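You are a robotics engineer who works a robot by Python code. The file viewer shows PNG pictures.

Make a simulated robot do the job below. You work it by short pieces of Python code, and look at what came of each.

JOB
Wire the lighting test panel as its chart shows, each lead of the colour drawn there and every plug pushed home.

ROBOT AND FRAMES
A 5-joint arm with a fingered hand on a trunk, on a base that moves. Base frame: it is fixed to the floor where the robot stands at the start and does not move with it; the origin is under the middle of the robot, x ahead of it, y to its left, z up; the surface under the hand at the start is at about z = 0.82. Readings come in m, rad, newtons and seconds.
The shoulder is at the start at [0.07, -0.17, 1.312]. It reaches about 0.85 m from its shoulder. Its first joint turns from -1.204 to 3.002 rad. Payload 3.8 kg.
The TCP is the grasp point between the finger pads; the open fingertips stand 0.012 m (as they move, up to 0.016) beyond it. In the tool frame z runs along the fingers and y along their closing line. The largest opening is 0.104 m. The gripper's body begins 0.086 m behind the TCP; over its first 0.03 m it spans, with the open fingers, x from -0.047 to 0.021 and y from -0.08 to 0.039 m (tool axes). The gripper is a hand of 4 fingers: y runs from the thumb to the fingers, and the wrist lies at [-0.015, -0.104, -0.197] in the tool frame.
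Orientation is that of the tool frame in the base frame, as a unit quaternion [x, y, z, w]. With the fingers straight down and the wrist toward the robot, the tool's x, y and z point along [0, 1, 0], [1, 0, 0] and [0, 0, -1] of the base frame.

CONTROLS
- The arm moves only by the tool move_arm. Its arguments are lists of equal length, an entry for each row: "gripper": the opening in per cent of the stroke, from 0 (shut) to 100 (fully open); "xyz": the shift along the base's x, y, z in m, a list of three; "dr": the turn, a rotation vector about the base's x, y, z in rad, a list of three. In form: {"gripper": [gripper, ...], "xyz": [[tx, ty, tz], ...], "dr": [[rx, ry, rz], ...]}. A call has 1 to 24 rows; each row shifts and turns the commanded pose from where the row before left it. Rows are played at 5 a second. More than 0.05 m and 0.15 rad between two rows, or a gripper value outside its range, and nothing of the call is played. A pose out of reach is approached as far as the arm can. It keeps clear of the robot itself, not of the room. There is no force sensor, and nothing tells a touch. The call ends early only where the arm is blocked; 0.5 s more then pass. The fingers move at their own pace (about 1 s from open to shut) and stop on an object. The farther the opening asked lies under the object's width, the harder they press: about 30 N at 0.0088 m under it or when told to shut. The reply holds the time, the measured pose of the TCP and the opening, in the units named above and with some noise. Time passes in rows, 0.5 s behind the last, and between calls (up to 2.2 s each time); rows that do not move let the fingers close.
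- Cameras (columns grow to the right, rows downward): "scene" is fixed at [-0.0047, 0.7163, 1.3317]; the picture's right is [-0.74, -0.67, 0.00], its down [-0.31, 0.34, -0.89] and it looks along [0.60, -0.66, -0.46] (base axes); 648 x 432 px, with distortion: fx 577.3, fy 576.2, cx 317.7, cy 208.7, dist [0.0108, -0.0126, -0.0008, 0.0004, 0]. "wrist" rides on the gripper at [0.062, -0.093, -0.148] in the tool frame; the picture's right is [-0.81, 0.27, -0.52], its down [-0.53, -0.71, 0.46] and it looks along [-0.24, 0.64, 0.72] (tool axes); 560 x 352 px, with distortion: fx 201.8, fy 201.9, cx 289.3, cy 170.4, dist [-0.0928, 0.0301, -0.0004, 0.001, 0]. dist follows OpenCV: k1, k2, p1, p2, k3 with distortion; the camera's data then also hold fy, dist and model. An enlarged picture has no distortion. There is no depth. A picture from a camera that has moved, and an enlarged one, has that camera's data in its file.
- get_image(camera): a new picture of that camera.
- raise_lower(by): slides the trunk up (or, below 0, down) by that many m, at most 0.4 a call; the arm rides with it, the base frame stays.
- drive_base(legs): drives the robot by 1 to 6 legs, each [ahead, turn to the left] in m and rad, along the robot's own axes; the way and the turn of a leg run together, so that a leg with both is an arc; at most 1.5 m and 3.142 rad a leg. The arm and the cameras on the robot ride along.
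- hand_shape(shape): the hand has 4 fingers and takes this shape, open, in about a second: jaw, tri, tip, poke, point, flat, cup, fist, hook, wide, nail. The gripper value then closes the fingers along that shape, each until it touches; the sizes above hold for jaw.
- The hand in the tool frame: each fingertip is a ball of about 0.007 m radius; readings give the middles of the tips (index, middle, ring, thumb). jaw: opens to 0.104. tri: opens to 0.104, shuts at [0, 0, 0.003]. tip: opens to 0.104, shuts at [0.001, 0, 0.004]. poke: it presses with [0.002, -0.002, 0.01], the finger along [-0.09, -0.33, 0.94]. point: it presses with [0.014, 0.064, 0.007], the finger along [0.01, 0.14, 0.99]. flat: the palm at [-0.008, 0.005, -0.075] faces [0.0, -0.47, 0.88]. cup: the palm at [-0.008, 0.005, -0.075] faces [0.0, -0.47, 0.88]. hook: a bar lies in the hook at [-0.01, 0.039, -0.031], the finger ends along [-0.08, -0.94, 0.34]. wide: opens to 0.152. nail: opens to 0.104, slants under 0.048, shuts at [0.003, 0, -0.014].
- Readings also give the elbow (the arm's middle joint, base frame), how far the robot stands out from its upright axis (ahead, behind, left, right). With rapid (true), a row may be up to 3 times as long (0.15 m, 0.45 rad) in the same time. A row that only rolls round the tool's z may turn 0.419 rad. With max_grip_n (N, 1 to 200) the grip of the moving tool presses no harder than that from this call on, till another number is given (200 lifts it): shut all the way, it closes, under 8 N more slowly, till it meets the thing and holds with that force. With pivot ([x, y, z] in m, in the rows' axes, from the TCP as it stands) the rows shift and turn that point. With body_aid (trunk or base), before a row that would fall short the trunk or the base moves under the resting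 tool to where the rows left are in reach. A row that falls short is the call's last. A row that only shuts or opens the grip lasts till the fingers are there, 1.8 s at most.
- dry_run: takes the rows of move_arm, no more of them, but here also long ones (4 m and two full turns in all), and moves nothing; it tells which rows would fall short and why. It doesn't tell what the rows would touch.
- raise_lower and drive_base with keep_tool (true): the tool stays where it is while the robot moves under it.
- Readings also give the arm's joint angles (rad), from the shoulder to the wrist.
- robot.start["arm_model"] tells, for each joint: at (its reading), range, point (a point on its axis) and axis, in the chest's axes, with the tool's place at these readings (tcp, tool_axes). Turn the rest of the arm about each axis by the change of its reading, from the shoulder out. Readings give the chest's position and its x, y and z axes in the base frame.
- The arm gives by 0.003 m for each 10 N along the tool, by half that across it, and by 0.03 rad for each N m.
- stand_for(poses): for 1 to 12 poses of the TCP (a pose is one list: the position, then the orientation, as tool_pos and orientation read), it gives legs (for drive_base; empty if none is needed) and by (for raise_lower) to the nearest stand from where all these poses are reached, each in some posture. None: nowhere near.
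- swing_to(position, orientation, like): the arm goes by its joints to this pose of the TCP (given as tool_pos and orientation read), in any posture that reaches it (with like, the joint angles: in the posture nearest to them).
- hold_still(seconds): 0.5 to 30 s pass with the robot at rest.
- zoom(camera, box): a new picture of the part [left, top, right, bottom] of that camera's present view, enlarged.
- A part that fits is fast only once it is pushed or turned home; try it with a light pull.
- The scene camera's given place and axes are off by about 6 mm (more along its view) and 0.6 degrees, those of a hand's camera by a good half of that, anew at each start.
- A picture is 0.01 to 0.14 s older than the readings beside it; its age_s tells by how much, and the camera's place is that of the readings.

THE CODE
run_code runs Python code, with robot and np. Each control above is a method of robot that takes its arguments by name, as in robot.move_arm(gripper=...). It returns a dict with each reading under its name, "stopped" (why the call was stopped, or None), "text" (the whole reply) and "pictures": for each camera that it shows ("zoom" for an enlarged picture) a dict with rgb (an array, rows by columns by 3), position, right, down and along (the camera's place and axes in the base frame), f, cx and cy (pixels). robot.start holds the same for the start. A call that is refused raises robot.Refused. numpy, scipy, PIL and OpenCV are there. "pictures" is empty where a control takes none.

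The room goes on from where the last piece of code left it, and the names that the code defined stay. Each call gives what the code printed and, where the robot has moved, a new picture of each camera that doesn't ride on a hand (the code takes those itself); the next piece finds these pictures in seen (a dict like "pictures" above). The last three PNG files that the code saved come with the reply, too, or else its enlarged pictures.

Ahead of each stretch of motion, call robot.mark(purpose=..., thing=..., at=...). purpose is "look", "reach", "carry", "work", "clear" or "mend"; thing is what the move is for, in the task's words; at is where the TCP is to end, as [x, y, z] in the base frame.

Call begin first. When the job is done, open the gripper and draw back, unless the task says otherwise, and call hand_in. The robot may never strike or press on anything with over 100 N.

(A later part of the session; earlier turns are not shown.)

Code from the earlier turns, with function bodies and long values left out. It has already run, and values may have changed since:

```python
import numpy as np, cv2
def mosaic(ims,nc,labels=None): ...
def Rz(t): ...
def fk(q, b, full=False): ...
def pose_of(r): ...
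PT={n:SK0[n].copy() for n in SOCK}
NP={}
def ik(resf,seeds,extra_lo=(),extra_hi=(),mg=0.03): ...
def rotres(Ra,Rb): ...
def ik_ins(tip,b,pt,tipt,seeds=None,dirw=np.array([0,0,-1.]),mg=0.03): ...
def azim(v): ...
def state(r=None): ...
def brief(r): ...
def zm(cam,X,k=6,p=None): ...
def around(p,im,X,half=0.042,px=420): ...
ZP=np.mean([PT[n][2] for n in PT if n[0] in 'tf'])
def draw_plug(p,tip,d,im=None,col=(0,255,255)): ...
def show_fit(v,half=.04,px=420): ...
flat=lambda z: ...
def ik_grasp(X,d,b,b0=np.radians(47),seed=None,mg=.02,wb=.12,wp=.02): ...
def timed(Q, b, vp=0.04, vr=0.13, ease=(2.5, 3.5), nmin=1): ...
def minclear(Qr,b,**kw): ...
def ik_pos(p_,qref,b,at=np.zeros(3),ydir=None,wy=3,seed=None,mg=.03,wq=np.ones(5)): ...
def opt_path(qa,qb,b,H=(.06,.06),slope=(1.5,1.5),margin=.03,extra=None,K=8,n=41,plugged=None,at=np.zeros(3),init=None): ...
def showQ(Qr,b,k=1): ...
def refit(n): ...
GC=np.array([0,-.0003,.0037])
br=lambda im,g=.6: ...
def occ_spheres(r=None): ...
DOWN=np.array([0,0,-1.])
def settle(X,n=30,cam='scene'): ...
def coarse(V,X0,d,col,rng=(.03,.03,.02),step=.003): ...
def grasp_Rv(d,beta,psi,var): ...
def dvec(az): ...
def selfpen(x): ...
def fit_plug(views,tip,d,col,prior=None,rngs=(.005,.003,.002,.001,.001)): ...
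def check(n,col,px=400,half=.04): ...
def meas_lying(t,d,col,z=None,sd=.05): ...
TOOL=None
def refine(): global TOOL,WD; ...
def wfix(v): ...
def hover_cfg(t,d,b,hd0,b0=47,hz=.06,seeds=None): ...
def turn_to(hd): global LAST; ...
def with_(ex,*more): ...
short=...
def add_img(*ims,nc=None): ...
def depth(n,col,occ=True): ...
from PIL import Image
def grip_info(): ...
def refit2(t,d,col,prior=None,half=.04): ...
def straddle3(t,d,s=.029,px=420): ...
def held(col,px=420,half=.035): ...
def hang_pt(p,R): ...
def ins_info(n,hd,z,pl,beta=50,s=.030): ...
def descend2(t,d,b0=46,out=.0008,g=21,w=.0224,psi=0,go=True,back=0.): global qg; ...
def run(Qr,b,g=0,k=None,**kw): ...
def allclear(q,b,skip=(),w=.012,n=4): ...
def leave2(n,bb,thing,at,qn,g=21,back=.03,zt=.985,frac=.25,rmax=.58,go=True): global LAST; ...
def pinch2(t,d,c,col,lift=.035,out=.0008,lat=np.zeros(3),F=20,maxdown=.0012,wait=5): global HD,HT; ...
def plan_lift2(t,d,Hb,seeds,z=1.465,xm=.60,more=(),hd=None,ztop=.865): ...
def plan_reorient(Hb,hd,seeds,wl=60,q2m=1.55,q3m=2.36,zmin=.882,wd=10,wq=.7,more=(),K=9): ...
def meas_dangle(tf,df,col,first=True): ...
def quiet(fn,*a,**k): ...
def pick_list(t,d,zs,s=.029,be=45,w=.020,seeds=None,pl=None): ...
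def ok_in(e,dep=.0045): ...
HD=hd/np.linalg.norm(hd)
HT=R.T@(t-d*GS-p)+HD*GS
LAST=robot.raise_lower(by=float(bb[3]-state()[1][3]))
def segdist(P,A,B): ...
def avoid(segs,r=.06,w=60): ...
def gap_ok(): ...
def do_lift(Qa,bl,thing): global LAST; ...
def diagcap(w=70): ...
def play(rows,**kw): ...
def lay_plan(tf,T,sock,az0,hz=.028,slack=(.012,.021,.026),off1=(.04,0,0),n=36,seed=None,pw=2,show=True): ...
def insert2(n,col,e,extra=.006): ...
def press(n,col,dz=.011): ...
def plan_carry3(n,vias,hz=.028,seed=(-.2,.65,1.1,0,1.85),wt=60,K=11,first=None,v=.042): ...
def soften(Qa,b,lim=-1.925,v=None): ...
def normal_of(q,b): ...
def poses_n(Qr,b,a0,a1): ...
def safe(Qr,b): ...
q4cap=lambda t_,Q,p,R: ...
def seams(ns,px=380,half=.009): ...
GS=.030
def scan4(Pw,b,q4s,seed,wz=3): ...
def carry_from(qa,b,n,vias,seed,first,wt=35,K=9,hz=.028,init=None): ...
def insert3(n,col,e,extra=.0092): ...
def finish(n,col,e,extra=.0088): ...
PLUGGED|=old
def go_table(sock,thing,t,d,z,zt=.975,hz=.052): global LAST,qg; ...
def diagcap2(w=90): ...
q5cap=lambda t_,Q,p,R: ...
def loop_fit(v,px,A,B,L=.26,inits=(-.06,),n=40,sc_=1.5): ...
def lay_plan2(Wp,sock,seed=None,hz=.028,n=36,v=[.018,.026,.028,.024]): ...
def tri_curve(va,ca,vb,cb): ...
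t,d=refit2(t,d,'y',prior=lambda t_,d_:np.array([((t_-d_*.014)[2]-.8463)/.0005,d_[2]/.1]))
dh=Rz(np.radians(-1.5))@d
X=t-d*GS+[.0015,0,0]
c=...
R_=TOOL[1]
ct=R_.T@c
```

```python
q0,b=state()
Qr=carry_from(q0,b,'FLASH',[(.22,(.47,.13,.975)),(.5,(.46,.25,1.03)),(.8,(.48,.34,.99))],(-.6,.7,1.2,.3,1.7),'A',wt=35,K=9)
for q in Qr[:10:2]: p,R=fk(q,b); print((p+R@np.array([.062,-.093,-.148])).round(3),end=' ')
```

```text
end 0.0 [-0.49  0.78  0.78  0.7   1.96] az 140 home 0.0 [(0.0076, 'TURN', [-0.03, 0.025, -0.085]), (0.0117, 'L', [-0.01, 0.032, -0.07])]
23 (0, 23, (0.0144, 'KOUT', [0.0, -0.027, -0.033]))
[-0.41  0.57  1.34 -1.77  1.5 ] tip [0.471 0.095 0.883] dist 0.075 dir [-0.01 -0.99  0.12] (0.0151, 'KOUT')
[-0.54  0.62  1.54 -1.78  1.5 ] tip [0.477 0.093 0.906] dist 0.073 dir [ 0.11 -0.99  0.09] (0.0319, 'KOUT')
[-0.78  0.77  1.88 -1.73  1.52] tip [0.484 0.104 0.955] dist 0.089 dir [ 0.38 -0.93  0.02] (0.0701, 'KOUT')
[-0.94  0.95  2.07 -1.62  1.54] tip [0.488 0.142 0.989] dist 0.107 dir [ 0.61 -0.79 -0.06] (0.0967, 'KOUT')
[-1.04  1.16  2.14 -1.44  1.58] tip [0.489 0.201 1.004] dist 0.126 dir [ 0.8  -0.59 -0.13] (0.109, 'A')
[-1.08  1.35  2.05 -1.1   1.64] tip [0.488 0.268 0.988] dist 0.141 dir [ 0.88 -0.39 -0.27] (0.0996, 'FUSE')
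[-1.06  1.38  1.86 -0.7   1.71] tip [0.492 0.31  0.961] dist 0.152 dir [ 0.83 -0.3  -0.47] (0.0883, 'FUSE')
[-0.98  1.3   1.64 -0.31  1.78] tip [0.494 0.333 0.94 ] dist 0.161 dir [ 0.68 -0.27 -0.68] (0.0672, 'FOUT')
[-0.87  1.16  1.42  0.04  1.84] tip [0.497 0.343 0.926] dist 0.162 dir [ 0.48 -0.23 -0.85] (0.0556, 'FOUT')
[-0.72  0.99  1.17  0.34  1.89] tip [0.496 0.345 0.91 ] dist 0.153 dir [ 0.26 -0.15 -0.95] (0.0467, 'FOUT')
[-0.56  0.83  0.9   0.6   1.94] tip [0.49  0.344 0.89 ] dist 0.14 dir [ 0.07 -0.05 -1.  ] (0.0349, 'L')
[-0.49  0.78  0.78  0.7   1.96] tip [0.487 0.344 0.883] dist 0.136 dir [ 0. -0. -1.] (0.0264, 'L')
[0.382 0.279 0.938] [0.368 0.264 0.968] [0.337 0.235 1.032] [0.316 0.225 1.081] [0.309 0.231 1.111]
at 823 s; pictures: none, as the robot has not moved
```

```python
robot.mark(purpose='carry',thing='second plug of the second yellow lead to socket FLASH IN',at=[float(x) for x in fk(Qr[-1],b)[0]])
if run(Qr,b,0):
    grip_info(); e=check('FLASH','y')
    v=zm('scene',np.array([.50,.31,.88]),3.2); add_img(np.array(Image.fromarray(br(v['rgb'],.8)).resize((600,400),Image.LANCZOS)))
    q0,b=state(); o2=ik_ins(PT['FLASH']-[0,0,.0134],b,HD,HT,[q0]); print(o2.cost,allclear(o2.x,b,['FLASH'],.012,3))
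```

```text
in reach 23
t 828.1 stop None p [0.4887 0.3424 0.9129] w 0.0041 q [-0.482  0.773  0.773  0.705  1.962] b [ 0.0006 -0.0005  1.7387  1.4805] model err [-0.3  0.4  0.4] [ 0.4 -0.7  0.4]
t 828.1 w 0.0041 [2.6 9.3 4.9] [  2.3 -12.4   2.8] gap 21.8 dOUT 1.8
refine [] cost 0.1 tool-reading mm [-0.4  0.3  0.5]
held [-0.0191 -0.0008  0.0225] [-0.7764 -0.0067  0.6302] beta 50.9 out 0.9 s 28.5 y 0.9 [(86, 0.1, [-1.0, 0.3]), (48, 0.16, [0.0, -0.1])]
tip-FLASH [-3.   1.9 29.4] dir [-0.032 -0.026 -0.999] tips [0.0026, 0.0093, 0.0049] [0.0023, -0.0124, 0.0028]
5.608740188190074e-26 [(0.0069, 'TURN', [-0.03, 0.025, -0.085]), (0.0087, 'A', [-0.015, -0.061, -0.134]), (0.0096, 'FUSE', [0.0, -0.029, -0.065])]
at 828 s; pictures: scene, m.png
```

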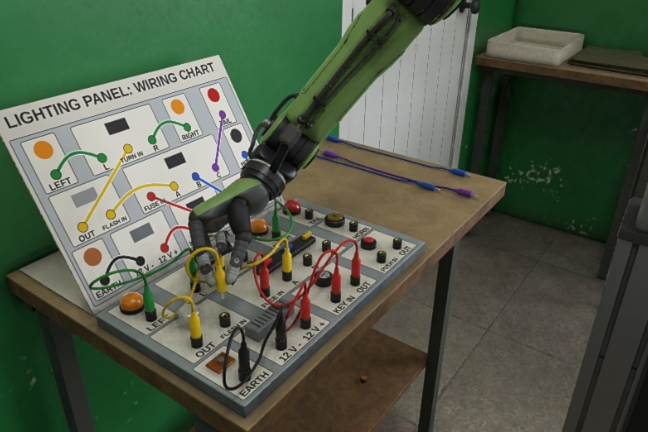

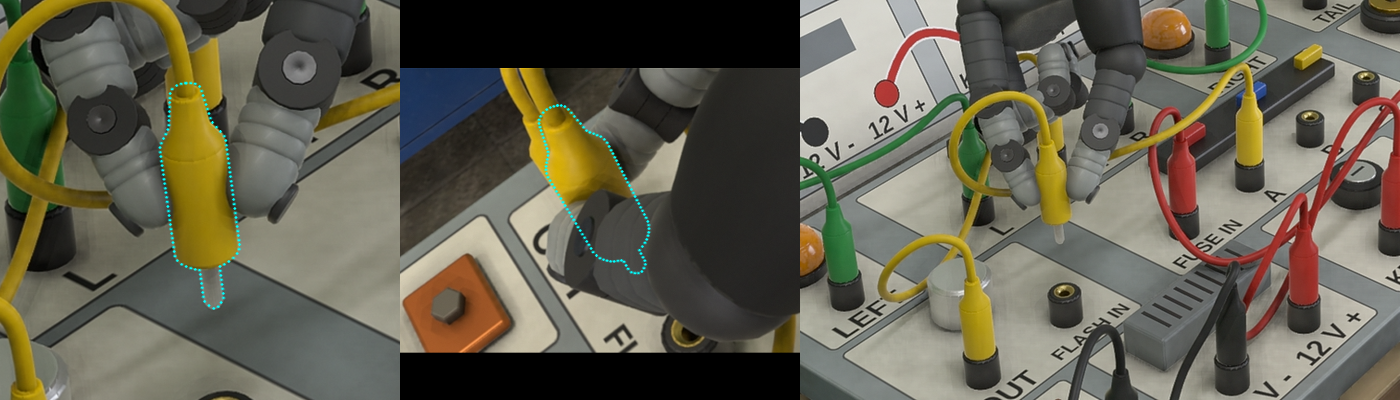

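```python
e,dp=insert3('FLASH','y',e,extra=.009); print(e,dp)
```

```text
t 829.5 stop None p [0.491  0.3399 0.8856] w 0.0041 q [-0.367  0.696  0.595  0.759  1.878] b [ 0.0008 -0.0005  1.7386  1.4809] model err [-0.8  0.6 -0.2] [ 0.3  0.1 -0.7]
refine [] cost 0.4 tool-reading mm [ 0.3 -0.5  1.1]
held [-0.0202  0.0002  0.0226] [-0.7889  0.0143  0.6143] beta 52.1 out 1.1 s 29.0 y 0.8 [(92, 0.08, [-0.5, 0.3]), (55, 0.11, [0.0, -0.1])]
tip-FLASH [ 1.8 -0.5  1.6] dir [ 0.028 -0.005 -1.   ] tips [0.0026, 0.0093, 0.0049] [0.0012, -0.0112, 0.003]
t 830.8 stop None p [0.4894 0.339  0.8772] w 0.003 q [-0.328  0.67   0.536  0.771  1.881] b [ 0.     -0.0012  1.7386  1.4809] model err [0.2 0.6 0.6] [0.6 2.8 0.1]
t 830.8 w 0.0030 [6.1 6.3 4.8] [ -0.4 -11.    3.3] gap 18.5 dOUT 5.5
refine [] cost 0.5 tool-reading mm [0.1 0.8 0.9]
held [-0.0228 -0.0003  0.0231] [-0.7627  0.0197  0.6465] beta 49.7 out -2.1 s 31.9 y 1.4 [(82, 0.13, [-1.3, 0.7]), (59, 0.23, [0.2, -0.4])]
tip-FLASH [ 0.5 -0.6 -9.6] dir [-0.014  0.029 -0.999] tips [0.0061, 0.0063, 0.0048] [-0.0004, -0.011, 0.0033]
t 832.8 stop None p [0.4913 0.3412 0.8714] w 0.0001 q [-0.274  0.649  0.454  0.796  1.869] b [-0.0019 -0.003   1.7385  1.4824] model err [2.4 1.9 0.2] [ 5.3 -1.5  1. ]
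FLASH depth mm 13.29 lean [ 0.006 -0.018] [(91, 0.08, [0.0, -0.0])]
hand moved 6.2 of 12.8
t 832.8 w 0.0001 [2.5 5.8 3.8] [ -0.7 -11.4   3.4] gap 17.5 dOUT 2.4
t 834.1 stop None p [0.4895 0.3392 0.8727] w 0.0 q [-0.316  0.661  0.517  0.773  1.88 ] b [ 0.0001 -0.0007  1.7388  1.4818] model err [ 1.1  0.9 -1.1] [-0.4  2.   2.5]
FLASH depth mm 13.1 lean [0.052 0.016] [(88, 0.08, [0.0, -0.0])]
t 834.1 w 0.0000 [5.8 7.1 5. ] [ -2.2 -11.7   2.4] gap 20.6 dOUT 7.3
[ 0.0005 -0.0006 -0.0096] 0.013104436416815468
at 834 s; pictures: scene, m.png
```

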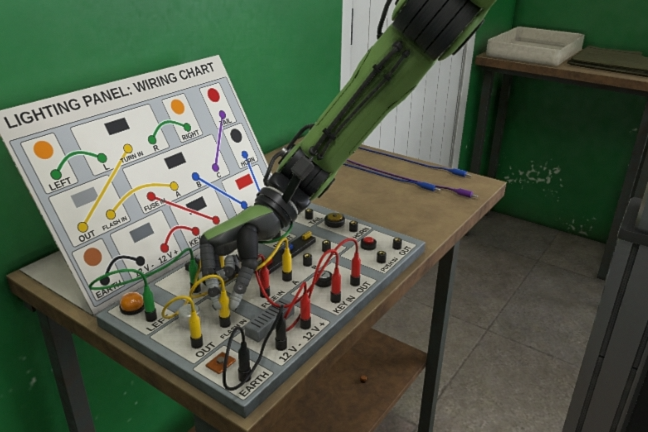

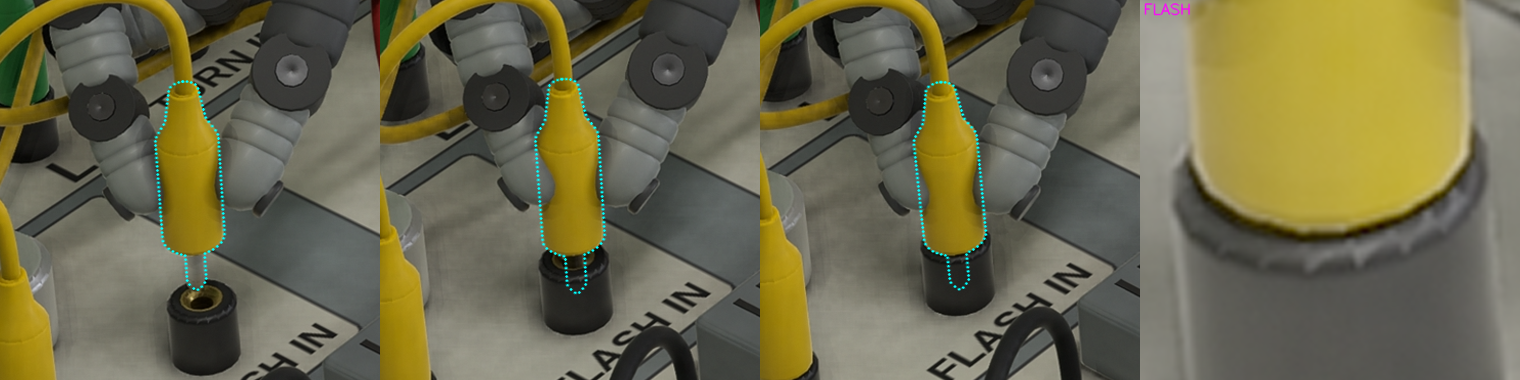

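```python
PLUGGED.add('FLASH'); q0,b=state()
def pick_eval(gp,az,zs=(1.46,1.40,1.34),be=45,extra=(),w=.0224,z0=None):
    old=set(PLUGGED); PLUGGED.update(extra); dd=dvec(az); tt=np.r_[gp,ZP if z0 is None else z0]+dd*.03; res=[]
    try:
        for z in zs:
            hs=np.radians(az-270)+1.75-(np.arctan2(gp[1],gp[0])-.27)*0
            o=quiet(pick_list,tt,dd,[z],s=.03,be=be,w=w,seeds={'pos':[np.r_[-.4,.6,1.3,-1.7,1.5,min(hs,1.6),0,np.radians(be)],np.r_[.3,.6,.6,-1.8,1.5,1.1,0,np.radians(be)]]})[0]
            res.append((o[0],z,o[1],[c[:2] for c in allclear(o[1][:5],o[2],['table'],w,2)]))
            if o[0]<.15: break
    finally: PLUGGED.clear(); PLUGGED.update(old)
    r=min(res,key=lambda x:x[0]); return '%d: c%.1f z%.2f hd%.2f q1 %.2f %s'%(az,r[0],r[1],r[2][5],r[2][0],' '.join('%s %.0f'%(k,c*1000) for c,k in r[3]))
for gp in ((.44,-.08),(.46,-.11),(.49,-.09)):
    print(gp)
    for az in (220,235,250,265,280,295): print('   ',pick_eval(gp,az,extra=['PIN']))
```

```text
(0.44, -0.08)
    220: c0.0 z1.46 hd1.13 q1 -0.11 panel 19 C 20
    235: c0.0 z1.46 hd1.27 q1 -0.32 PIN 11 panel 19
    250: c0.0 z1.46 hd1.45 q1 -0.55 PIN 13 panel 20
    265: c0.0 z1.46 hd1.75 q1 -0.82 panel 23 POUT 35
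    280: c0.1 z1.46 hd2.30 q1 -1.04 panel 19 POUT 31
    295: c8.6 z1.34 hd1.39 q1 -1.10 panel 10 POUT 27
(0.46, -0.11)
    220: c0.0 z1.46 hd1.09 q1 -0.10 HORN 28 C 31
    235: c0.0 z1.46 hd1.23 q1 -0.32 PIN 15 button 18
    250: c0.0 z1.46 hd1.40 q1 -0.56 PIN -17 panel 34
    265: c0.0 z1.46 hd1.71 q1 -0.85 PIN 32 panel 41
    280: c0.3 z1.46 hd2.30 q1 -1.04 panel 37 POUT 54
    295: c8.2 z1.34 hd1.29 q1 -1.10 panel 31 POUT 60
(0.49, -0.09)
    220: c0.0 z1.46 hd1.13 q1 0.01 fuses 20 panel 31
    235: c0.0 z1.46 hd1.24 q1 -0.22 C 20 panel 30
    250: c0.0 z1.46 hd1.39 q1 -0.46 PIN 1 button 28
    265: c0.0 z1.46 hd1.63 q1 -0.74 PIN -1 panel 32
    280: c0.0 z1.46 hd2.26 q1 -1.02 panel 31 HORN 44
    295: c5.1 z1.34 hd1.35 q1 -1.10 panel 22 HORN 39
at 834 s; pictures: none, as the robot has not moved
```

```python
v=refit('b2'); t,d=NP['b2']; Image.fromarray(around(v,draw_plug(v,t,d,br(v['rgb'],.8)),t-d*.026,.07,500)).save('m.png')
q0,b=state()
for z in (1.36,1.345,1.33,1.315):
    bz=b.copy(); bz[3]=z; print(z); qg,qh,bb=hover_cfg(t,d,bz,.75,b0=44,hz=.055,seeds=[np.array([.4,.55,.5,-1.85,1.5,.8,.77,0])])
bh=bb.copy(); bh[3]=b[3]; print(leave2('FLASH',bh,'',t,qh,zt=1.0,go=False))
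```

```text
b2 [ 0.4985 -0.3315  0.8261] 186.6 [(120, 0.15, [-0.0, 0.0])]
1.36
grasp 0.0 [ 0.472  0.767  0.158 -1.546  1.265  0.778] [45. -0.] (0.2018, 'chart', [0.066, -0.103, -0.16])
hover [ 0.461  0.82   0.28  -1.786  1.129] [ 0.1  8.7 -1.6]
1.345
grasp 0.0 [ 0.405  0.743  0.418 -1.73   1.252  0.713] [44.  0.] (0.201, 'chart', [0.066, -0.103, -0.16])
hover [ 0.396  0.797  0.537 -1.946  1.13 ] [-0.2  7.2 -1.1]
1.33
grasp 0.0 [ 0.37   0.738  0.575 -1.837  1.243  0.675] [44.  0.] (0.201, 'chart', [0.066, -0.103, -0.16])
hover [ 0.504  0.802  0.457 -1.957  1.054] [ 5.3  8.8 -4.3]
1.315
grasp 0.0 [ 0.35   0.74   0.685 -1.917  1.231  0.65 ] [44.  0.] (0.201, 'chart', [0.066, -0.103, -0.16])
hover [ 0.608  0.815  0.359 -1.957  0.999] [10.1  9.8 -7.5]
[[ 0.497  0.329  0.888 -0.353  0.692  0.526  0.826  1.89 ]
 [ 0.508  0.313  0.961 -0.55   0.869  0.691  0.995  1.856]
 [ 0.489  0.311  1.    -0.674  0.985  0.842  1.056  1.799]]
9 (0, 6, (0.0174, 'L', [-0.028, 0.025, -0.037])) (0.0931, 'FUSE', [0.0, -0.019, 0.003]) 0.0
in reach 9
True
at 834 s; pictures: scene, m.png
```

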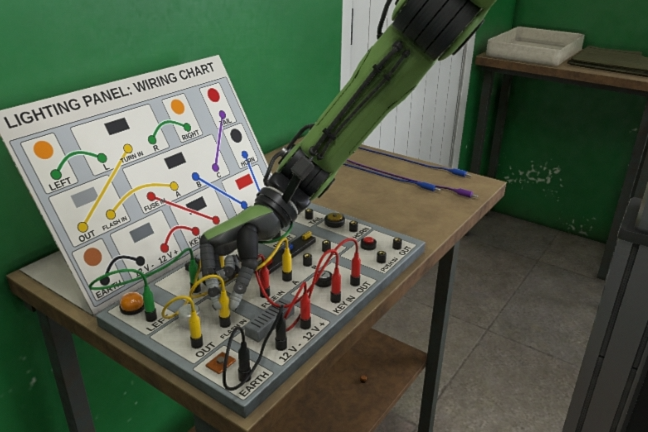

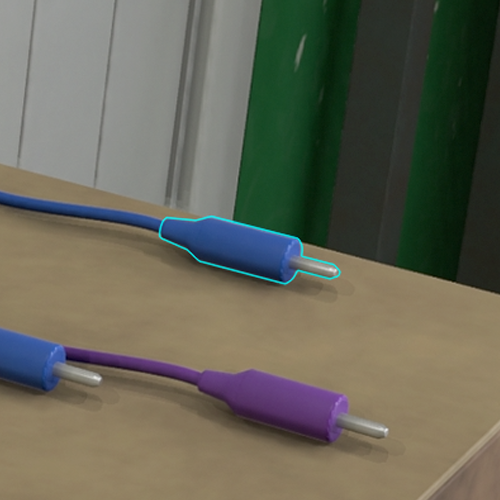

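```python
def go_table(sock,thing,t,d,z,zt=.975,hz=.052,back=.03,rmax=.58,hd0=.85):
    global qg,LAST
    q0,b=state(); bz=b.copy(); bz[3]=z
    qg,qh,bb=hover_cfg(t,d,bz,hd0,b0=44,hz=hz,seeds=[np.array([.4,.55,.5,-1.85,1.5,hd0,.77,0])])
    bh=bb.copy(); bh[3]=b[3]
    if not quiet(leave2,sock,bh,thing,t-d*GS,qh,zt=zt,back=back,rmax=rmax): print('leave refused'); return False
    q0,b=state(); bz=b.copy(); bz[3]=z
    o=ik_grasp(t-d*GS+[0,0,.002],d,bz,np.radians(44),seed=qg,mg=.04); qg=o.x[:5]; pg,Rg=fk(qg,bz); qh=ik_pos(pg+[0,0,hz],qg,bz,ydir=Rg[:,1],wy=4,mg=.07); print('grasp',o.x.round(3))
    Q=opt_path(q0,qh,b,H=(0,0),slope=(0,0),margin=.07,extra=with_(short,lambda t,Q,p,R:np.r_[selfpen(Q)*60,np.maximum(0,.90-p[:,2])*60])); Qr=timed(Q,b,.045,.145,(2,3)); mc=minclear(Qr,b,w=.024); showQ(Qr,b,4); print(len(Qr),mc)
    if not(mc[2][0]>.02 and len(Qr)<34 and run(Qr,b,21)): return False
    LAST=robot.raise_lower(by=float(z-state()[1][3])); brief(LAST); return True
if leave2('FLASH',bh,'',t,qh,zt=1.0,back=.05,rmax=.61,go=False) and go_table('FLASH','first blue lead',t,d,1.352,zt=1.0,back=.05,rmax=.61,hd0=.75):
    refine(); t,d=meas_lying(t,d,'b',z=ZP); print(t,d)
add_img(seams(['FLASH'],380)); depth('FLASH','y',False); depth('A','y',False); depth('TURN','y',False)
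```

```text
[[ 0.498  0.327  0.887 -0.352  0.691  0.519  0.826  1.892]
 [ 0.524  0.305  0.96  -0.549  0.876  0.649  0.993  1.864]
 [ 0.515  0.309  1.    -0.674  1.007  0.793  1.04   1.797]]
9 (0, 6, (0.0172, 'FUSE', [0.0, -0.028, -0.017])) (0.0962, 'FUSE', [0.0, -0.019, 0.003]) 0.0
in reach 9
grasp 0.0 [ 0.437  0.755  0.291 -1.647  1.254  0.746] [44.  0.] (0.201, 'chart', [0.066, -0.103, -0.16])
hover [ 0.426  0.805  0.404 -1.862  1.132] [-0.   7.5 -1.3]
grasp [ 0.431  0.751  0.313 -1.658  1.257  0.771 -0.   ]
[[ 0.588 -0.283  0.998 -0.737  1.129  0.917  0.736  1.746]
 [ 0.641 -0.309  0.971 -0.743  1.173  1.184 -0.015  1.573]
 [ 0.65  -0.332  0.963 -0.5    1.01   1.303 -0.781  1.403]
 [ 0.634 -0.344  0.981 -0.129  0.876  1.152 -1.379  1.268]
 [ 0.584 -0.341  1.002  0.231  0.817  0.759 -1.747  1.176]
 [ 0.531 -0.328  1.013  0.422  0.801  0.425 -1.872  1.136]]
24 (10, 24, (0.1284, 'table', [0.0, -0.019, 0.003]))
in reach 24
t 846.1 stop None p [ 0.5308 -0.3267  1.0113] w 0.0207 q [ 0.417  0.799  0.435 -1.881  1.134] b [ 0.0009 -0.0016  0.7408  1.4809] model err [-0.7  0.  -0.5] [-0.2  1.1 -0.2]
t 848.1 stop None p [ 0.5313 -0.3267  0.8847] w 0.0207 q [ 0.417  0.799  0.433 -1.876  1.136] b [-0.0006 -0.0007  0.7408  1.3539] model err [ 1.  -0.3  0.7] [-0.5  1.8  1.4]
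refine [] cost 0.3 tool-reading mm [-0.1 -0.5  0.8]
lying [ 0.4996 -0.3313  0.8262] az -178.1 el 2.3 moved [1.1 0.2 0.1] [(122, 0.12, [-0.0, 0.0]), (49, 0.56, [0.4, -0.1])]
[ 0.4996 -0.3313  0.8262] [-0.9987 -0.0326  0.0404]
FLASH depth mm 12.95 lean [ 0.017 -0.005] [(125, 0.07, [0.0, -0.0])]
A depth mm 13.11 lean [0.024 0.001] [(122, 0.05, [-0.0, -0.0])]
TURN depth mm 13.24 lean [ 0.025 -0.016] [(113, 0.11, [-0.0, -0.0])]
at 848 s; pictures: scene, m.png
```

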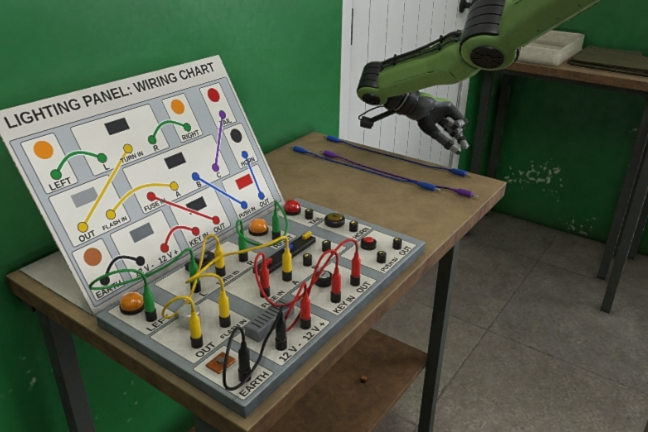

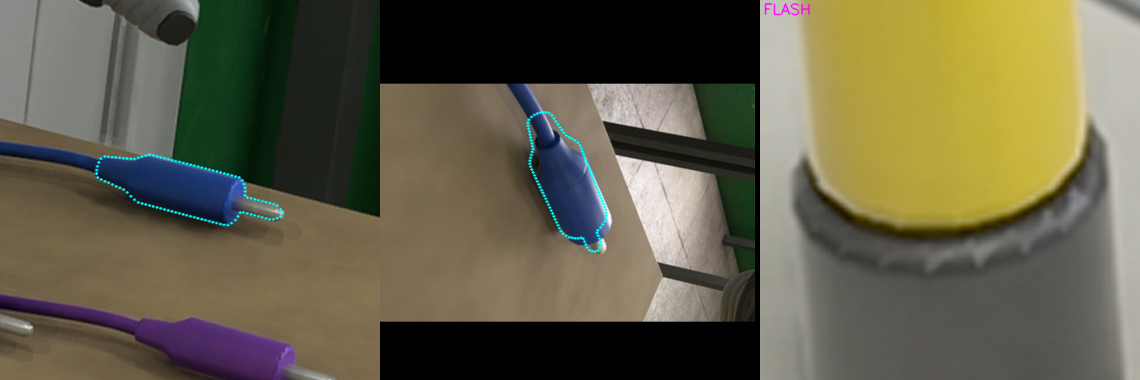

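```python
t0,d0=NP['b2']; w=zm('wrist',t0-d0*.026,6); w2=wfix(w); vs=zm('scene',t0-d0*.026,6)
V=[vs,w2]; V[1]['ss']=.0004; V[1]['wt']=.7
for v in V: v['occ']=occ_spheres()
X0,s_=coarse([w2],t0,d0,'b',(.012,.012,0.),.001); print('coarse',X0-t0)
t1,d1,info=fit_plug([w2],X0,d0,'b',flat(ZP),rngs=(.003,.002,.001,.001)); print('wrist only',t1,azim(d1),info)
t2,d2,info=fit_plug(V,t1,d1,'b',None,rngs=(.003,.002,.001,.001)); print('both',t2,azim(d2),d2[2],info)
Image.fromarray(mosaic([around(w2,draw_plug(w2,t0,d0,br(w2['rgb'],.8)),t0-d0*.026,.035,380),show_fit(V[1],.035,380),show_fit(V[0],.035,380)],3)).save('m.png')
```

```text
coarse [0.001 0.    0.   ]
wrist only [ 0.4958 -0.3334  0.8261] -173.72677679851287 [(80, 0.09, [0.0, 0.0])]
both [ 0.4989 -0.33    0.8269] -178.0463268648451 0.03868674792160682 [(119, 0.11, [-0.0, 0.0]), (72, 0.57, [0.8, -0.0])]
at 848 s; pictures: m.png
```

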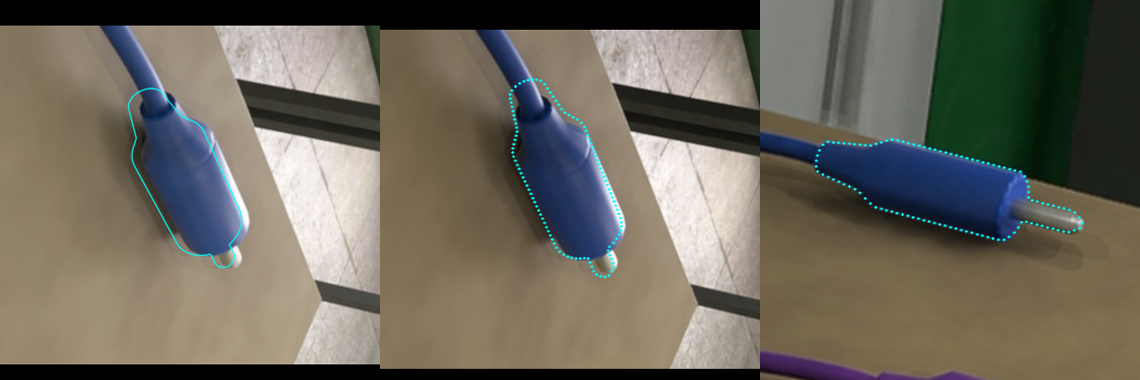

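```python
t=np.array([.497,-.3328,ZP]); d=dvec(186.4)
c=descend2(t,d,44,out=.0012,g=21,psi=0)
```

```text
grasp 0.0 [ 0.437  0.751  0.289 -1.636  1.263] [44.5 -0. ]
every row is in reach [(0.2037, 'chart'), (0.2033, 'chart'), (0.203, 'chart'), (0.2029, 'chart')]
t 849.5 stop None p [ 0.5293 -0.3276  0.8301] w 0.0206 q [ 0.44   0.756  0.29  -1.649  1.264] b [-0.0008  0.0009  0.7409  1.3502] model err [-0.1  1.1  0.6] [ 1.3  1.  -2.2]
refine [] cost 0.3 tool-reading mm [ 0.6 -0.7  0.6]
plug - GC: along 0.5 y 1.2 out 2.0 dir in tool [-0.698  0.011  0.716] w 0.0206 [[-0.0002, 0.0175, 0.0039], [-0.001, -0.0191, 0.0034]]
at 850 s; pictures: scene, m.png
```

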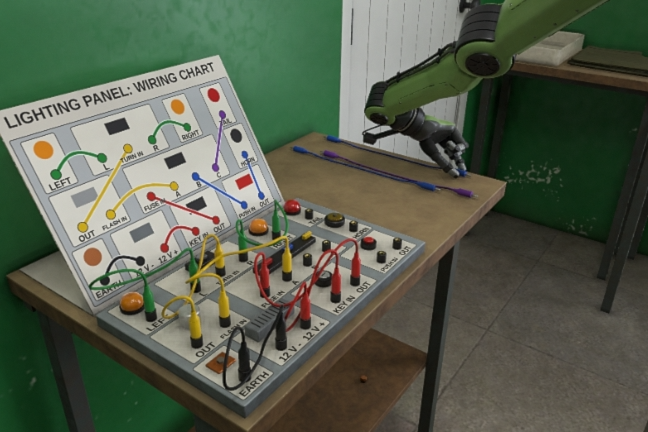

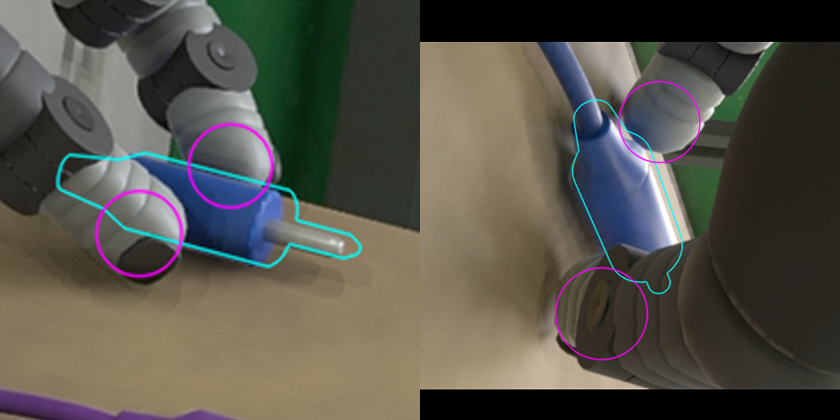

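```python
t2,d2=refit2(np.array([.4985,-.3315,ZP]),d,'b',prior=lambda t_,d_:np.array([((t_-d_*.014)[2]-ZP)/.0005,d_[2]/.02,(azim(d_)%360-186.4)/1.])); print(t2,azim(d2)); im1=np.array(Image.open('m.png'))
c=straddle3(t2,d2,GS); add_img(im1[:,420:])
```

```text
refine [] cost 0.3 tool-reading mm [ 0.6 -0.7  0.6]
moved mm [-0.1  0.9  0.3] grip pt [-0.2  1.1  0.4] [-0.9932 -0.1168 -0.0024] [(59, 0.07, [-0.0, 0.0]), (43, 0.17, [0.3, 0.0])]
[ 0.4984 -0.3306  0.8264] -173.29361524490866
refine [] cost 0.3 tool-reading mm [ 0.6 -0.7  0.6]
plug - GC: along -1.1 y -1.1 out 1.6 dir in tool [-0.697  0.017  0.717] w 0.0206 [[-0.0002, 0.0175, 0.0039], [-0.001, -0.0191, 0.0034]]
at 850 s; pictures: m.png
```

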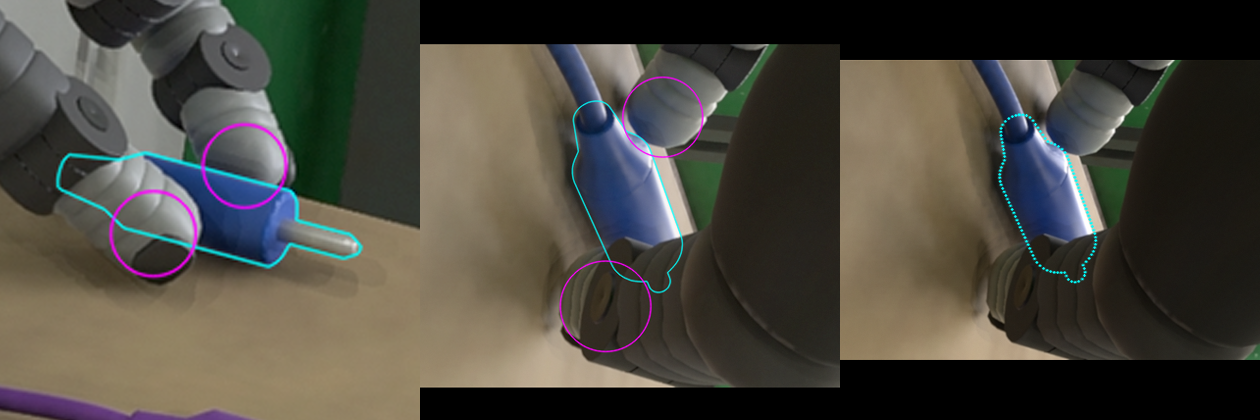

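```python
t,d=t2,d2
V=pinch2(t,d,c,'b',lift=.03,out=.0008,lat=np.array([.004,0,0]),F=20,wait=6)
Hb=np.array([.445,-.115,.865])
Qa,Qb,bl=plan_lift2(t,d,Hb,[[-.77,1.7,1.61,.72,2.05],[-1.,1.5,1.9,.2,2.2]],z=1.465,xm=.60,hd=None,more=[q4cap,q5cap])
for hd in (.5,.6,.741): print(hd,ins_info('PIN',hd,1.465,PLUGGED,50))
```

```text
t 851.4 stop None p [ 0.53   -0.3303  0.8314] w 0.0057 q [ 0.429  0.756  0.305 -1.658  1.269] b [-0.0013  0.0003  0.7407  1.3498] model err [1.9 0.4 1.9] [ 2.3 -2.4  0.1]
t 851.4 w 0.0057 [ 0.1 13.1  5.1] [-0.3 -8.5  2.1] gap 21.8 dOUT 2.5
t 852.7 stop None p [ 0.5337 -0.3295  0.8564] w 0.0074 q [ 0.49   0.789  0.267 -1.726  1.244] b [ 0.0003 -0.0015  0.741   1.3514] model err [ 0.1  0.8 -1. ] [1.9 2.2 1.1]
t 852.7 w 0.0074 [ 0.5 11.1  4. ] [  0.  -10.3   2.8] gap 21.4 dOUT 1.2
refine [] cost 0.4 tool-reading mm [-0.1  0.3 -0.1]
held [-0.0193  0.0018  0.0252] [-0.6984  0.0342  0.7149] beta 44.3 out 1.2 s 29.3 y 0.4 [(49, 0.05, [-0.3, 0.5]), (43, 0.14, [0.1, 0.0])]
   out_GC 1.2
end 0.3 [ 0.486 -0.093  1.131] [-1.    1.77  1.39  1.19  1.72] d [-0.04  0.05 -1.  ] y [0.2  0.98 0.01] (0.279, 'chart')
top [ 0.623 -0.348  1.212] [-0.77  1.5   1.85 -1.96  1.23] d [-0.21 -0.86  0.47] y [ 0.93 -0.07  0.37] (0.3103, 'table')
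hang at top [ 0.6419 -0.3139  0.8645]
[[ 0.53 -0.33  0.97  0.58 -0.33  0.64  0.49  0.79  0.27 -1.73  1.24 -1.   -0.07  0.03]
 [ 0.55 -0.33  1.    0.6  -0.32  0.66  0.29  0.8   0.67 -1.88  1.14 -0.96 -0.28  0.07]
 [ 0.57 -0.35  1.05  0.61 -0.32  0.72 -0.04  0.91  1.23 -1.97  1.04 -0.79 -0.61  0.11]
 [ 0.57 -0.36  1.11  0.6  -0.32  0.77 -0.4   1.1   1.65 -1.98  1.04 -0.5  -0.83  0.25]
 [ 0.58 -0.35  1.17  0.6  -0.32  0.83 -0.71  1.36  1.87 -1.97  1.13 -0.24 -0.87  0.43]
 [ 0.62 -0.35  1.21  0.64 -0.31  0.86 -0.77  1.5   1.85 -1.96  1.23 -0.21 -0.86  0.47]] 16 (0, 16, (0.141, 'table', [0.001, 0.014, 0.004]))
[[ 0.62 -0.35  1.21  0.64 -0.31  0.86 -0.77  1.5   1.85 -1.96  1.23 -0.21 -0.86  0.47]
 [ 0.63 -0.28  1.22  0.64 -0.24  0.87 -0.71  1.55  2.01 -1.92  1.09  0.   -0.89  0.45]
 [ 0.63 -0.19  1.22  0.63 -0.14  0.89 -0.6   1.55  2.21 -1.82  1.18  0.21 -0.96  0.19]
 [ 0.64 -0.11  1.2   0.63 -0.06  0.88 -0.57  1.55  2.25 -1.55  1.45  0.37 -0.91 -0.18]
 [ 0.66 -0.05  1.19  0.63  0.01  0.88 -0.54  1.54  2.18 -1.21  1.74  0.45 -0.72 -0.54]
 [ 0.66  0.    1.17  0.63  0.05  0.88 -0.52  1.49  2.05 -0.8   2.01  0.39 -0.42 -0.82]
 [ 0.66  0.03  1.15  0.62  0.06  0.88 -0.51  1.41  1.87 -0.35  2.25  0.22 -0.06 -0.97]
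 [ 0.63  0.03  1.15  0.59  0.05  0.88 -0.5   1.32  1.7   0.13  2.45 -0.03  0.27 -0.96]
 [ 0.58  0.02  1.17  0.55 -0.01  0.88 -0.54  1.28  1.54  0.64  2.58 -0.3   0.45 -0.84]
 [ 0.54 -0.02  1.16  0.5  -0.05  0.88 -0.66  1.38  1.46  0.92  2.45 -0.35  0.33 -0.88]
 [ 0.51 -0.06  1.15  0.47 -0.08  0.87 -0.82  1.56  1.42  1.08  2.12 -0.21  0.14 -0.97]
 [ 0.49 -0.09  1.13  0.45 -0.11  0.87 -0.97  1.73  1.39  1.18  1.79 -0.06  0.06 -1.  ]] 36 (19, 36, (0.1696, 'chart', [-0.01, 0.033, -0.031]))
0.5 x
0.6 77:12POUT
0.741 85:14POUT
at 853 s; pictures: scene, m.png
```

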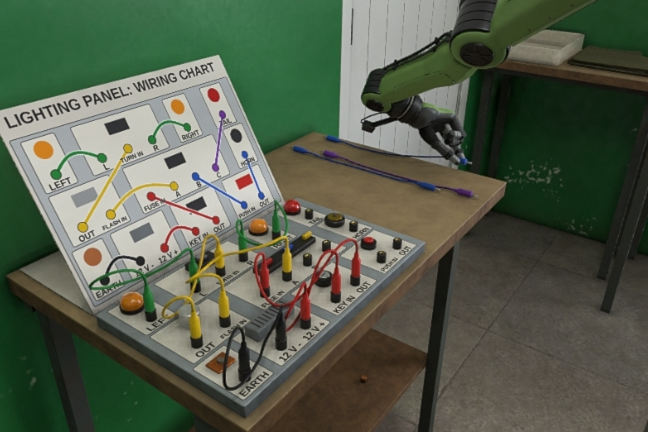

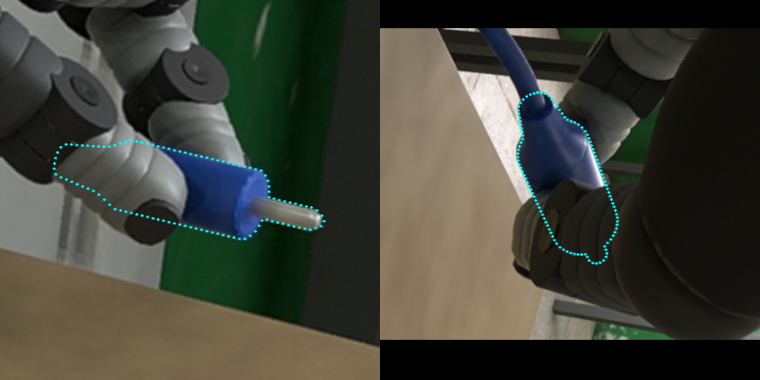

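```python
Qa2=soften(Qa,bl)
if do_lift(Qa2,bl,'first blue lead to socket PUSH IN'):
    q5top=lambda t_,Q,p,R:np.maximum(0,Q[:,4]-2.1)*30
    xc=lambda t_,Q,p,R:np.maximum(0,hang_pt(p,R)[:,0]-np.interp(hang_pt(p,R)[:,1],[-.25,-.1,0,.06],[.65,.61,.575,.54]))*50
    Qb,b=plan_reorient(Hb,None,[[-1.,1.75,1.4,1.15,1.75]],wl=4,wd=5,wq=1.2,q3m=2.38,more=[xc,q4cap,q5cap,q5top])
v=zm('scene',np.array([.64,-.26,.9]),2.5); Image.fromarray(br(v['rgb'],.8)).resize((810,540),Image.LANCZOS).save('m.png')
```

```text
in reach 17
t 854.9 stop None p [ 0.5345 -0.3266  0.9687] w 0.0062 q [ 0.489  0.787  0.272 -1.733  1.246] b [ 0.0008 -0.0002  0.7408  1.4623] model err [0.7 0.8 0.3] [ 1.2  1.8 -1.1]
in reach 17
t 859.0 stop None p [ 0.6285 -0.3446  1.2043] w 0.0061 q [-0.78   1.501  1.845 -1.913  1.241] b [ 0.0007 -0.0007  0.7408  1.4671] model err [ 1.2  0.3 -0.7] [-0.4  2.3  1. ]
t 859.0 w 0.0061 [ 0.5 12.6  5.2] [  1.1 -10.1   3.6] gap 22.8 dOUT 0.8
end 0.1 [ 0.486 -0.094  1.131] [-1.    1.76  1.39  1.19  1.73] d [-0.03  0.06 -1.  ] y [0.21 0.98 0.01] (0.2794, 'chart')
[[ 0.63 -0.34  1.21  0.64 -0.31  0.86 -0.78  1.5   1.84 -1.91  1.24 -0.18 -0.88  0.45]
 [ 0.63 -0.28  1.22  0.64 -0.24  0.87 -0.71  1.53  2.02 -1.92  1.17 -0.02 -0.92  0.39]
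 [ 0.63 -0.18  1.22  0.62 -0.14  0.88 -0.61  1.55  2.24 -1.81  1.11  0.27 -0.94  0.22]
 [ 0.61 -0.09  1.21  0.59 -0.04  0.88 -0.56  1.55  2.36 -1.55  1.14  0.55 -0.83 -0.02]
 [ 0.6  -0.    1.2   0.56  0.04  0.88 -0.54  1.55  2.37 -1.19  1.25  0.73 -0.62 -0.29]
 [ 0.59  0.06  1.18  0.54  0.09  0.88 -0.53  1.55  2.22 -0.68  1.47  0.74 -0.33 -0.59]
 [ 0.58  0.08  1.17  0.53  0.09  0.88 -0.56  1.55  1.99 -0.1   1.68  0.58 -0.05 -0.81]
 [ 0.55  0.04  1.16  0.5   0.04  0.88 -0.65  1.6   1.74  0.44  1.93  0.24  0.09 -0.97]
 [ 0.53 -0.01  1.15  0.48 -0.01  0.88 -0.79  1.67  1.57  0.79  2.13 -0.07  0.04 -1.  ]
 [ 0.5  -0.06  1.14  0.46 -0.07  0.87 -0.91  1.73  1.46  1.02  1.97 -0.09  0.   -1.  ]
 [ 0.49 -0.09  1.13  0.45 -0.11  0.87 -1.    1.75  1.39  1.18  1.74 -0.04  0.05 -1.  ]] 32 (22, 32, (0.235, 'chart', [-0.03, 0.025, -0.085]))
at 862 s; pictures: scene, m.png
```

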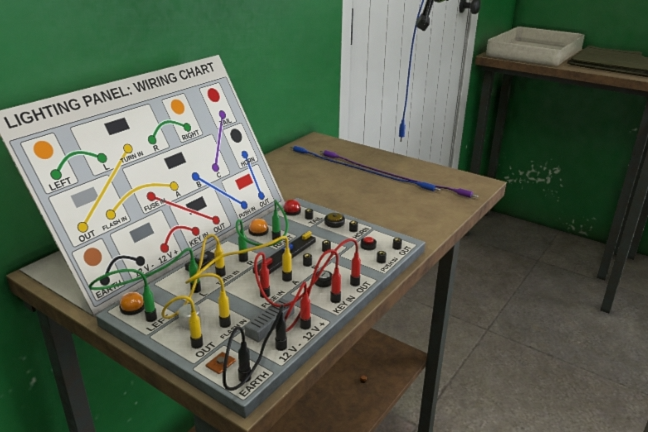

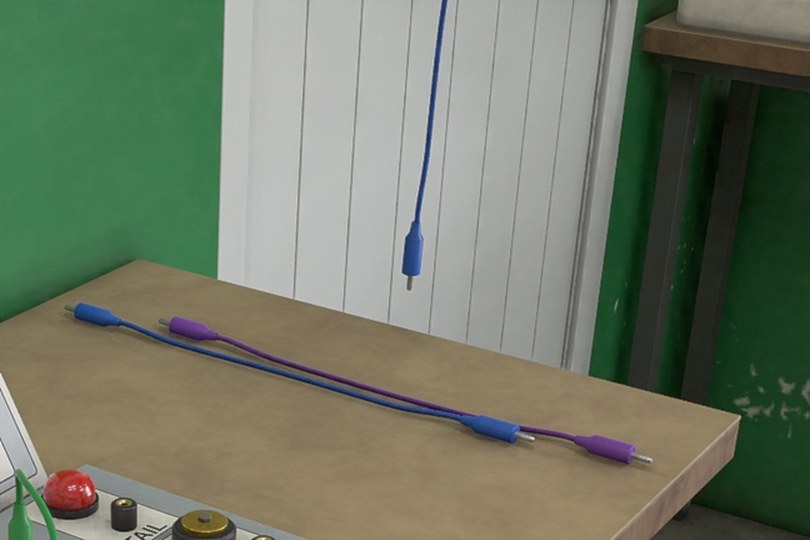

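```python
robot.mark(purpose='carry',thing='first blue lead to socket PUSH IN',at=[float(x) for x in fk(Qb[-1],b)[0]])
if run(Qb,b,0):
    grip_info(); Hh=hang_pt(*pose_of(LAST)); print(Hh, settle(Hh+[0,0,.026],10))
    tf,df=meas_dangle(Hh,DOWN,'b',True); im1=np.array(Image.open('m.png')); held('b',400); add_img(im1)
```

```text
in reach with normal offset 1 [2, 3] 2
t 866.4 stop None p [0.5873 0.0715 1.1768] w 0.005 q [-0.532  1.557  2.157 -0.499  1.555] b [0.0004 0.0003 0.7408 1.4639] model err [-0.2 -1.1 -0.7] [-2.3  1.9 -2.5]
t 870.2 stop None p [ 0.4855 -0.0947  1.1305] w 0.005 q [-1.004  1.752  1.384  1.185  1.728] b [ 0.0005 -0.0008  0.7408  1.4669] model err [-0.2  0.   0.6] [-1.3 -1.1 -0.7]
t 870.2 w 0.0050 [ 2.6 12.4  4.9] [-1.2 -8.8  2.1] gap 21.7 dOUT 4.6
[ 0.4442 -0.1156  0.8643] -1
refine [] cost 0.2 tool-reading mm [ 0.8 -0.1 -0.1]
dangling [ 0.4371 -0.0902  0.8638] [ 0.018 -0.001 -1.   ] tilt 1.1 [(125, 0.13, [0.0, 0.0]), (125, 0.1, [0.9, -0.4])]
refine [] cost 0.2 tool-reading mm [ 0.8 -0.  -0.1]
held [-0.0218  0.0009  0.0232] [-0.7768 -0.0481  0.628 ] beta 51.0 out 1.2 s 29.9 y 0.5 [(94, 0.1, [-0.0, 0.1]), (67, 0.11, [-0.0, -0.1])]
   out_GC 1.5
at 874 s; pictures: scene, m.png
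```

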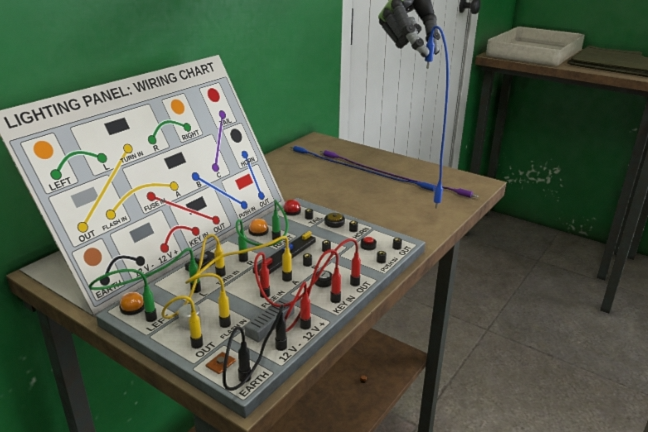

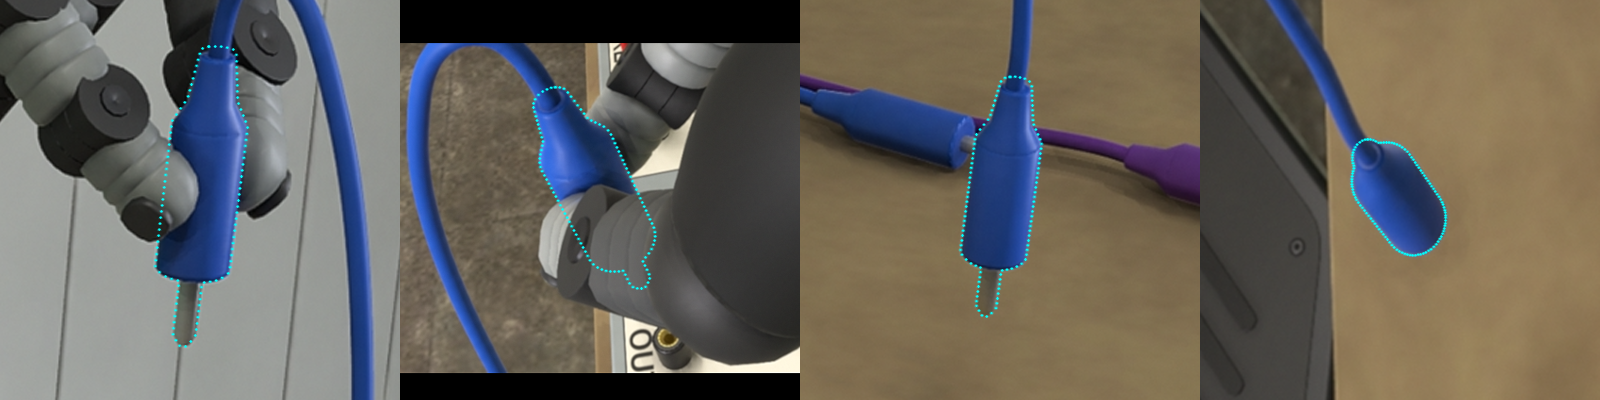

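```python
def pick_opt2(gp,az,z,base=(0,0),be=45,extra=(),w=.0224,hd0=1.6,z0=None):
    old=set(PLUGGED); PLUGGED.update(extra); dd=dvec(az); X=np.r_[gp,(ZP if z0 is None else z0)+.0015]
    try:
        def f(x):
            p,R=fk(x[:5],(base[0],base[1],x[5],z)); return np.r_[(p+R@GC-X)*1000,rotres(R,grasp_Rv(dd,x[7],x[6],1))*200,x[6]/.08,(x[7]-np.radians(be))/.07,selfpen(x[:5])*200,(x[5]-hd0)*.3]
        o=ik(f,[np.r_[-.8,.7,1.5,-1.4,1.5,hd0,0,np.radians(be)]],[-1.2,-.4,.5],[2.6,.4,1.3],mg=.05); bb=np.array([base[0],base[1],o.x[5],z])
        return 'az%d z%.2f c%.1f hd%.2f %s psi%.0f be%.0f %s'%(az,z,o.cost,o.x[5],o.x[:5].round(2),*np.degrees(o.x[6:]),' '.join('%s %.0f'%(c[1],c[0]*1000) for c in allclear(o.x[:5],bb,['table'],w,2)))
    finally: PLUGGED.clear(); PLUGGED.update(old)
for gp in ((.44,-.07),(.44,-.10)):
    print(gp)
    for az in (268,275,282):
        for z in (1.46,1.39,1.33): print('  ',pick_opt2(gp,az,z,extra=['PIN']))
print('shifted'); 
for az in (282,292): print('  ',pick_opt2((.44,-.09),az,1.42,base=(0,-.15),extra=['PIN']))
```

```text
(0.44, -0.07)
   az268 z1.46 c0.0 hd1.82 [-0.86  0.43  1.38 -1.42  1.77] psi-0 be45 panel 18 POUT 29
   az268 z1.39 c0.0 hd1.63 [-0.93  0.58  1.75 -1.67  1.7 ] psi-0 be45 panel 18 POUT 29
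   az268 z1.33 c0.0 hd1.45 [-0.91  0.71  2.01 -1.88  1.61] psi0 be45 panel 18 POUT 29
   az275 z1.46 c0.0 hd2.09 [-0.98  0.32  1.3  -1.26  1.9 ] psi-0 be45 panel 16 POUT 28
   az275 z1.39 c0.0 hd1.86 [-1.1   0.5   1.72 -1.52  1.84] psi-0 be45 panel 16 POUT 27
   az275 z1.33 c0.0 hd1.61 [-1.1   0.71  2.02 -1.75  1.74] psi-0 be45 panel 16 POUT 28
   az282 z1.46 c0.0 hd2.46 [-1.04  0.11  1.1  -1.03  2.04] psi-0 be45 panel 14 POUT 26
   az282 z1.39 c2.0 hd1.79 [-1.1   0.55  1.76 -1.46  1.63] psi-9 be43 panel 8 POUT 23
   az282 z1.33 c1.4 hd1.54 [-1.1   0.76  2.06 -1.68  1.57] psi-8 be45 panel 10 POUT 25
(0.44, -0.1)
   az268 z1.46 c0.0 hd1.87 [-0.92  0.4   1.34 -1.34  1.83] psi-0 be45 panel 36 POUT 46
   az268 z1.39 c0.0 hd1.65 [-1.01  0.57  1.74 -1.6   1.76] psi-0 be45 panel 36 POUT 46
   az268 z1.33 c0.0 hd1.44 [-0.99  0.73  2.01 -1.81  1.66] psi0 be45 panel 36 POUT 46
   az275 z1.46 c0.0 hd2.20 [-1.02  0.23  1.2  -1.13  1.97] psi-0 be45 panel 35 POUT 46
   az275 z1.39 c0.5 hd1.77 [-1.1   0.53  1.73 -1.49  1.73] psi-4 be43 panel 31 POUT 43
   az275 z1.33 c0.4 hd1.50 [-1.1   0.75  2.03 -1.71  1.65] psi-4 be44 panel 33 POUT 45
   az282 z1.46 c0.1 hd2.54 [-1.04  0.03  0.98 -0.91  2.06] psi-1 be44 panel 31 POUT 46
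   az282 z1.39 c3.8 hd1.66 [-1.1   0.61  1.79 -1.41  1.54] psi-13 be44 panel 25 POUT 42
   az282 z1.33 c2.7 hd1.42 [-1.1   0.81  2.07 -1.62  1.5 ] psi-11 be46 panel 28 POUT 46
shifted
   az282 z1.42 c0.0 hd1.94 [-0.85  0.53  1.61 -1.61  1.7 ] psi-0 be45 panel 26 POUT 40
   az292 z1.42 c0.0 hd2.28 [-1.07  0.4   1.55 -1.4   1.88] psi-0 be45 panel 24 POUT 37
at 874 s; pictures: none, as the robot has not moved
```

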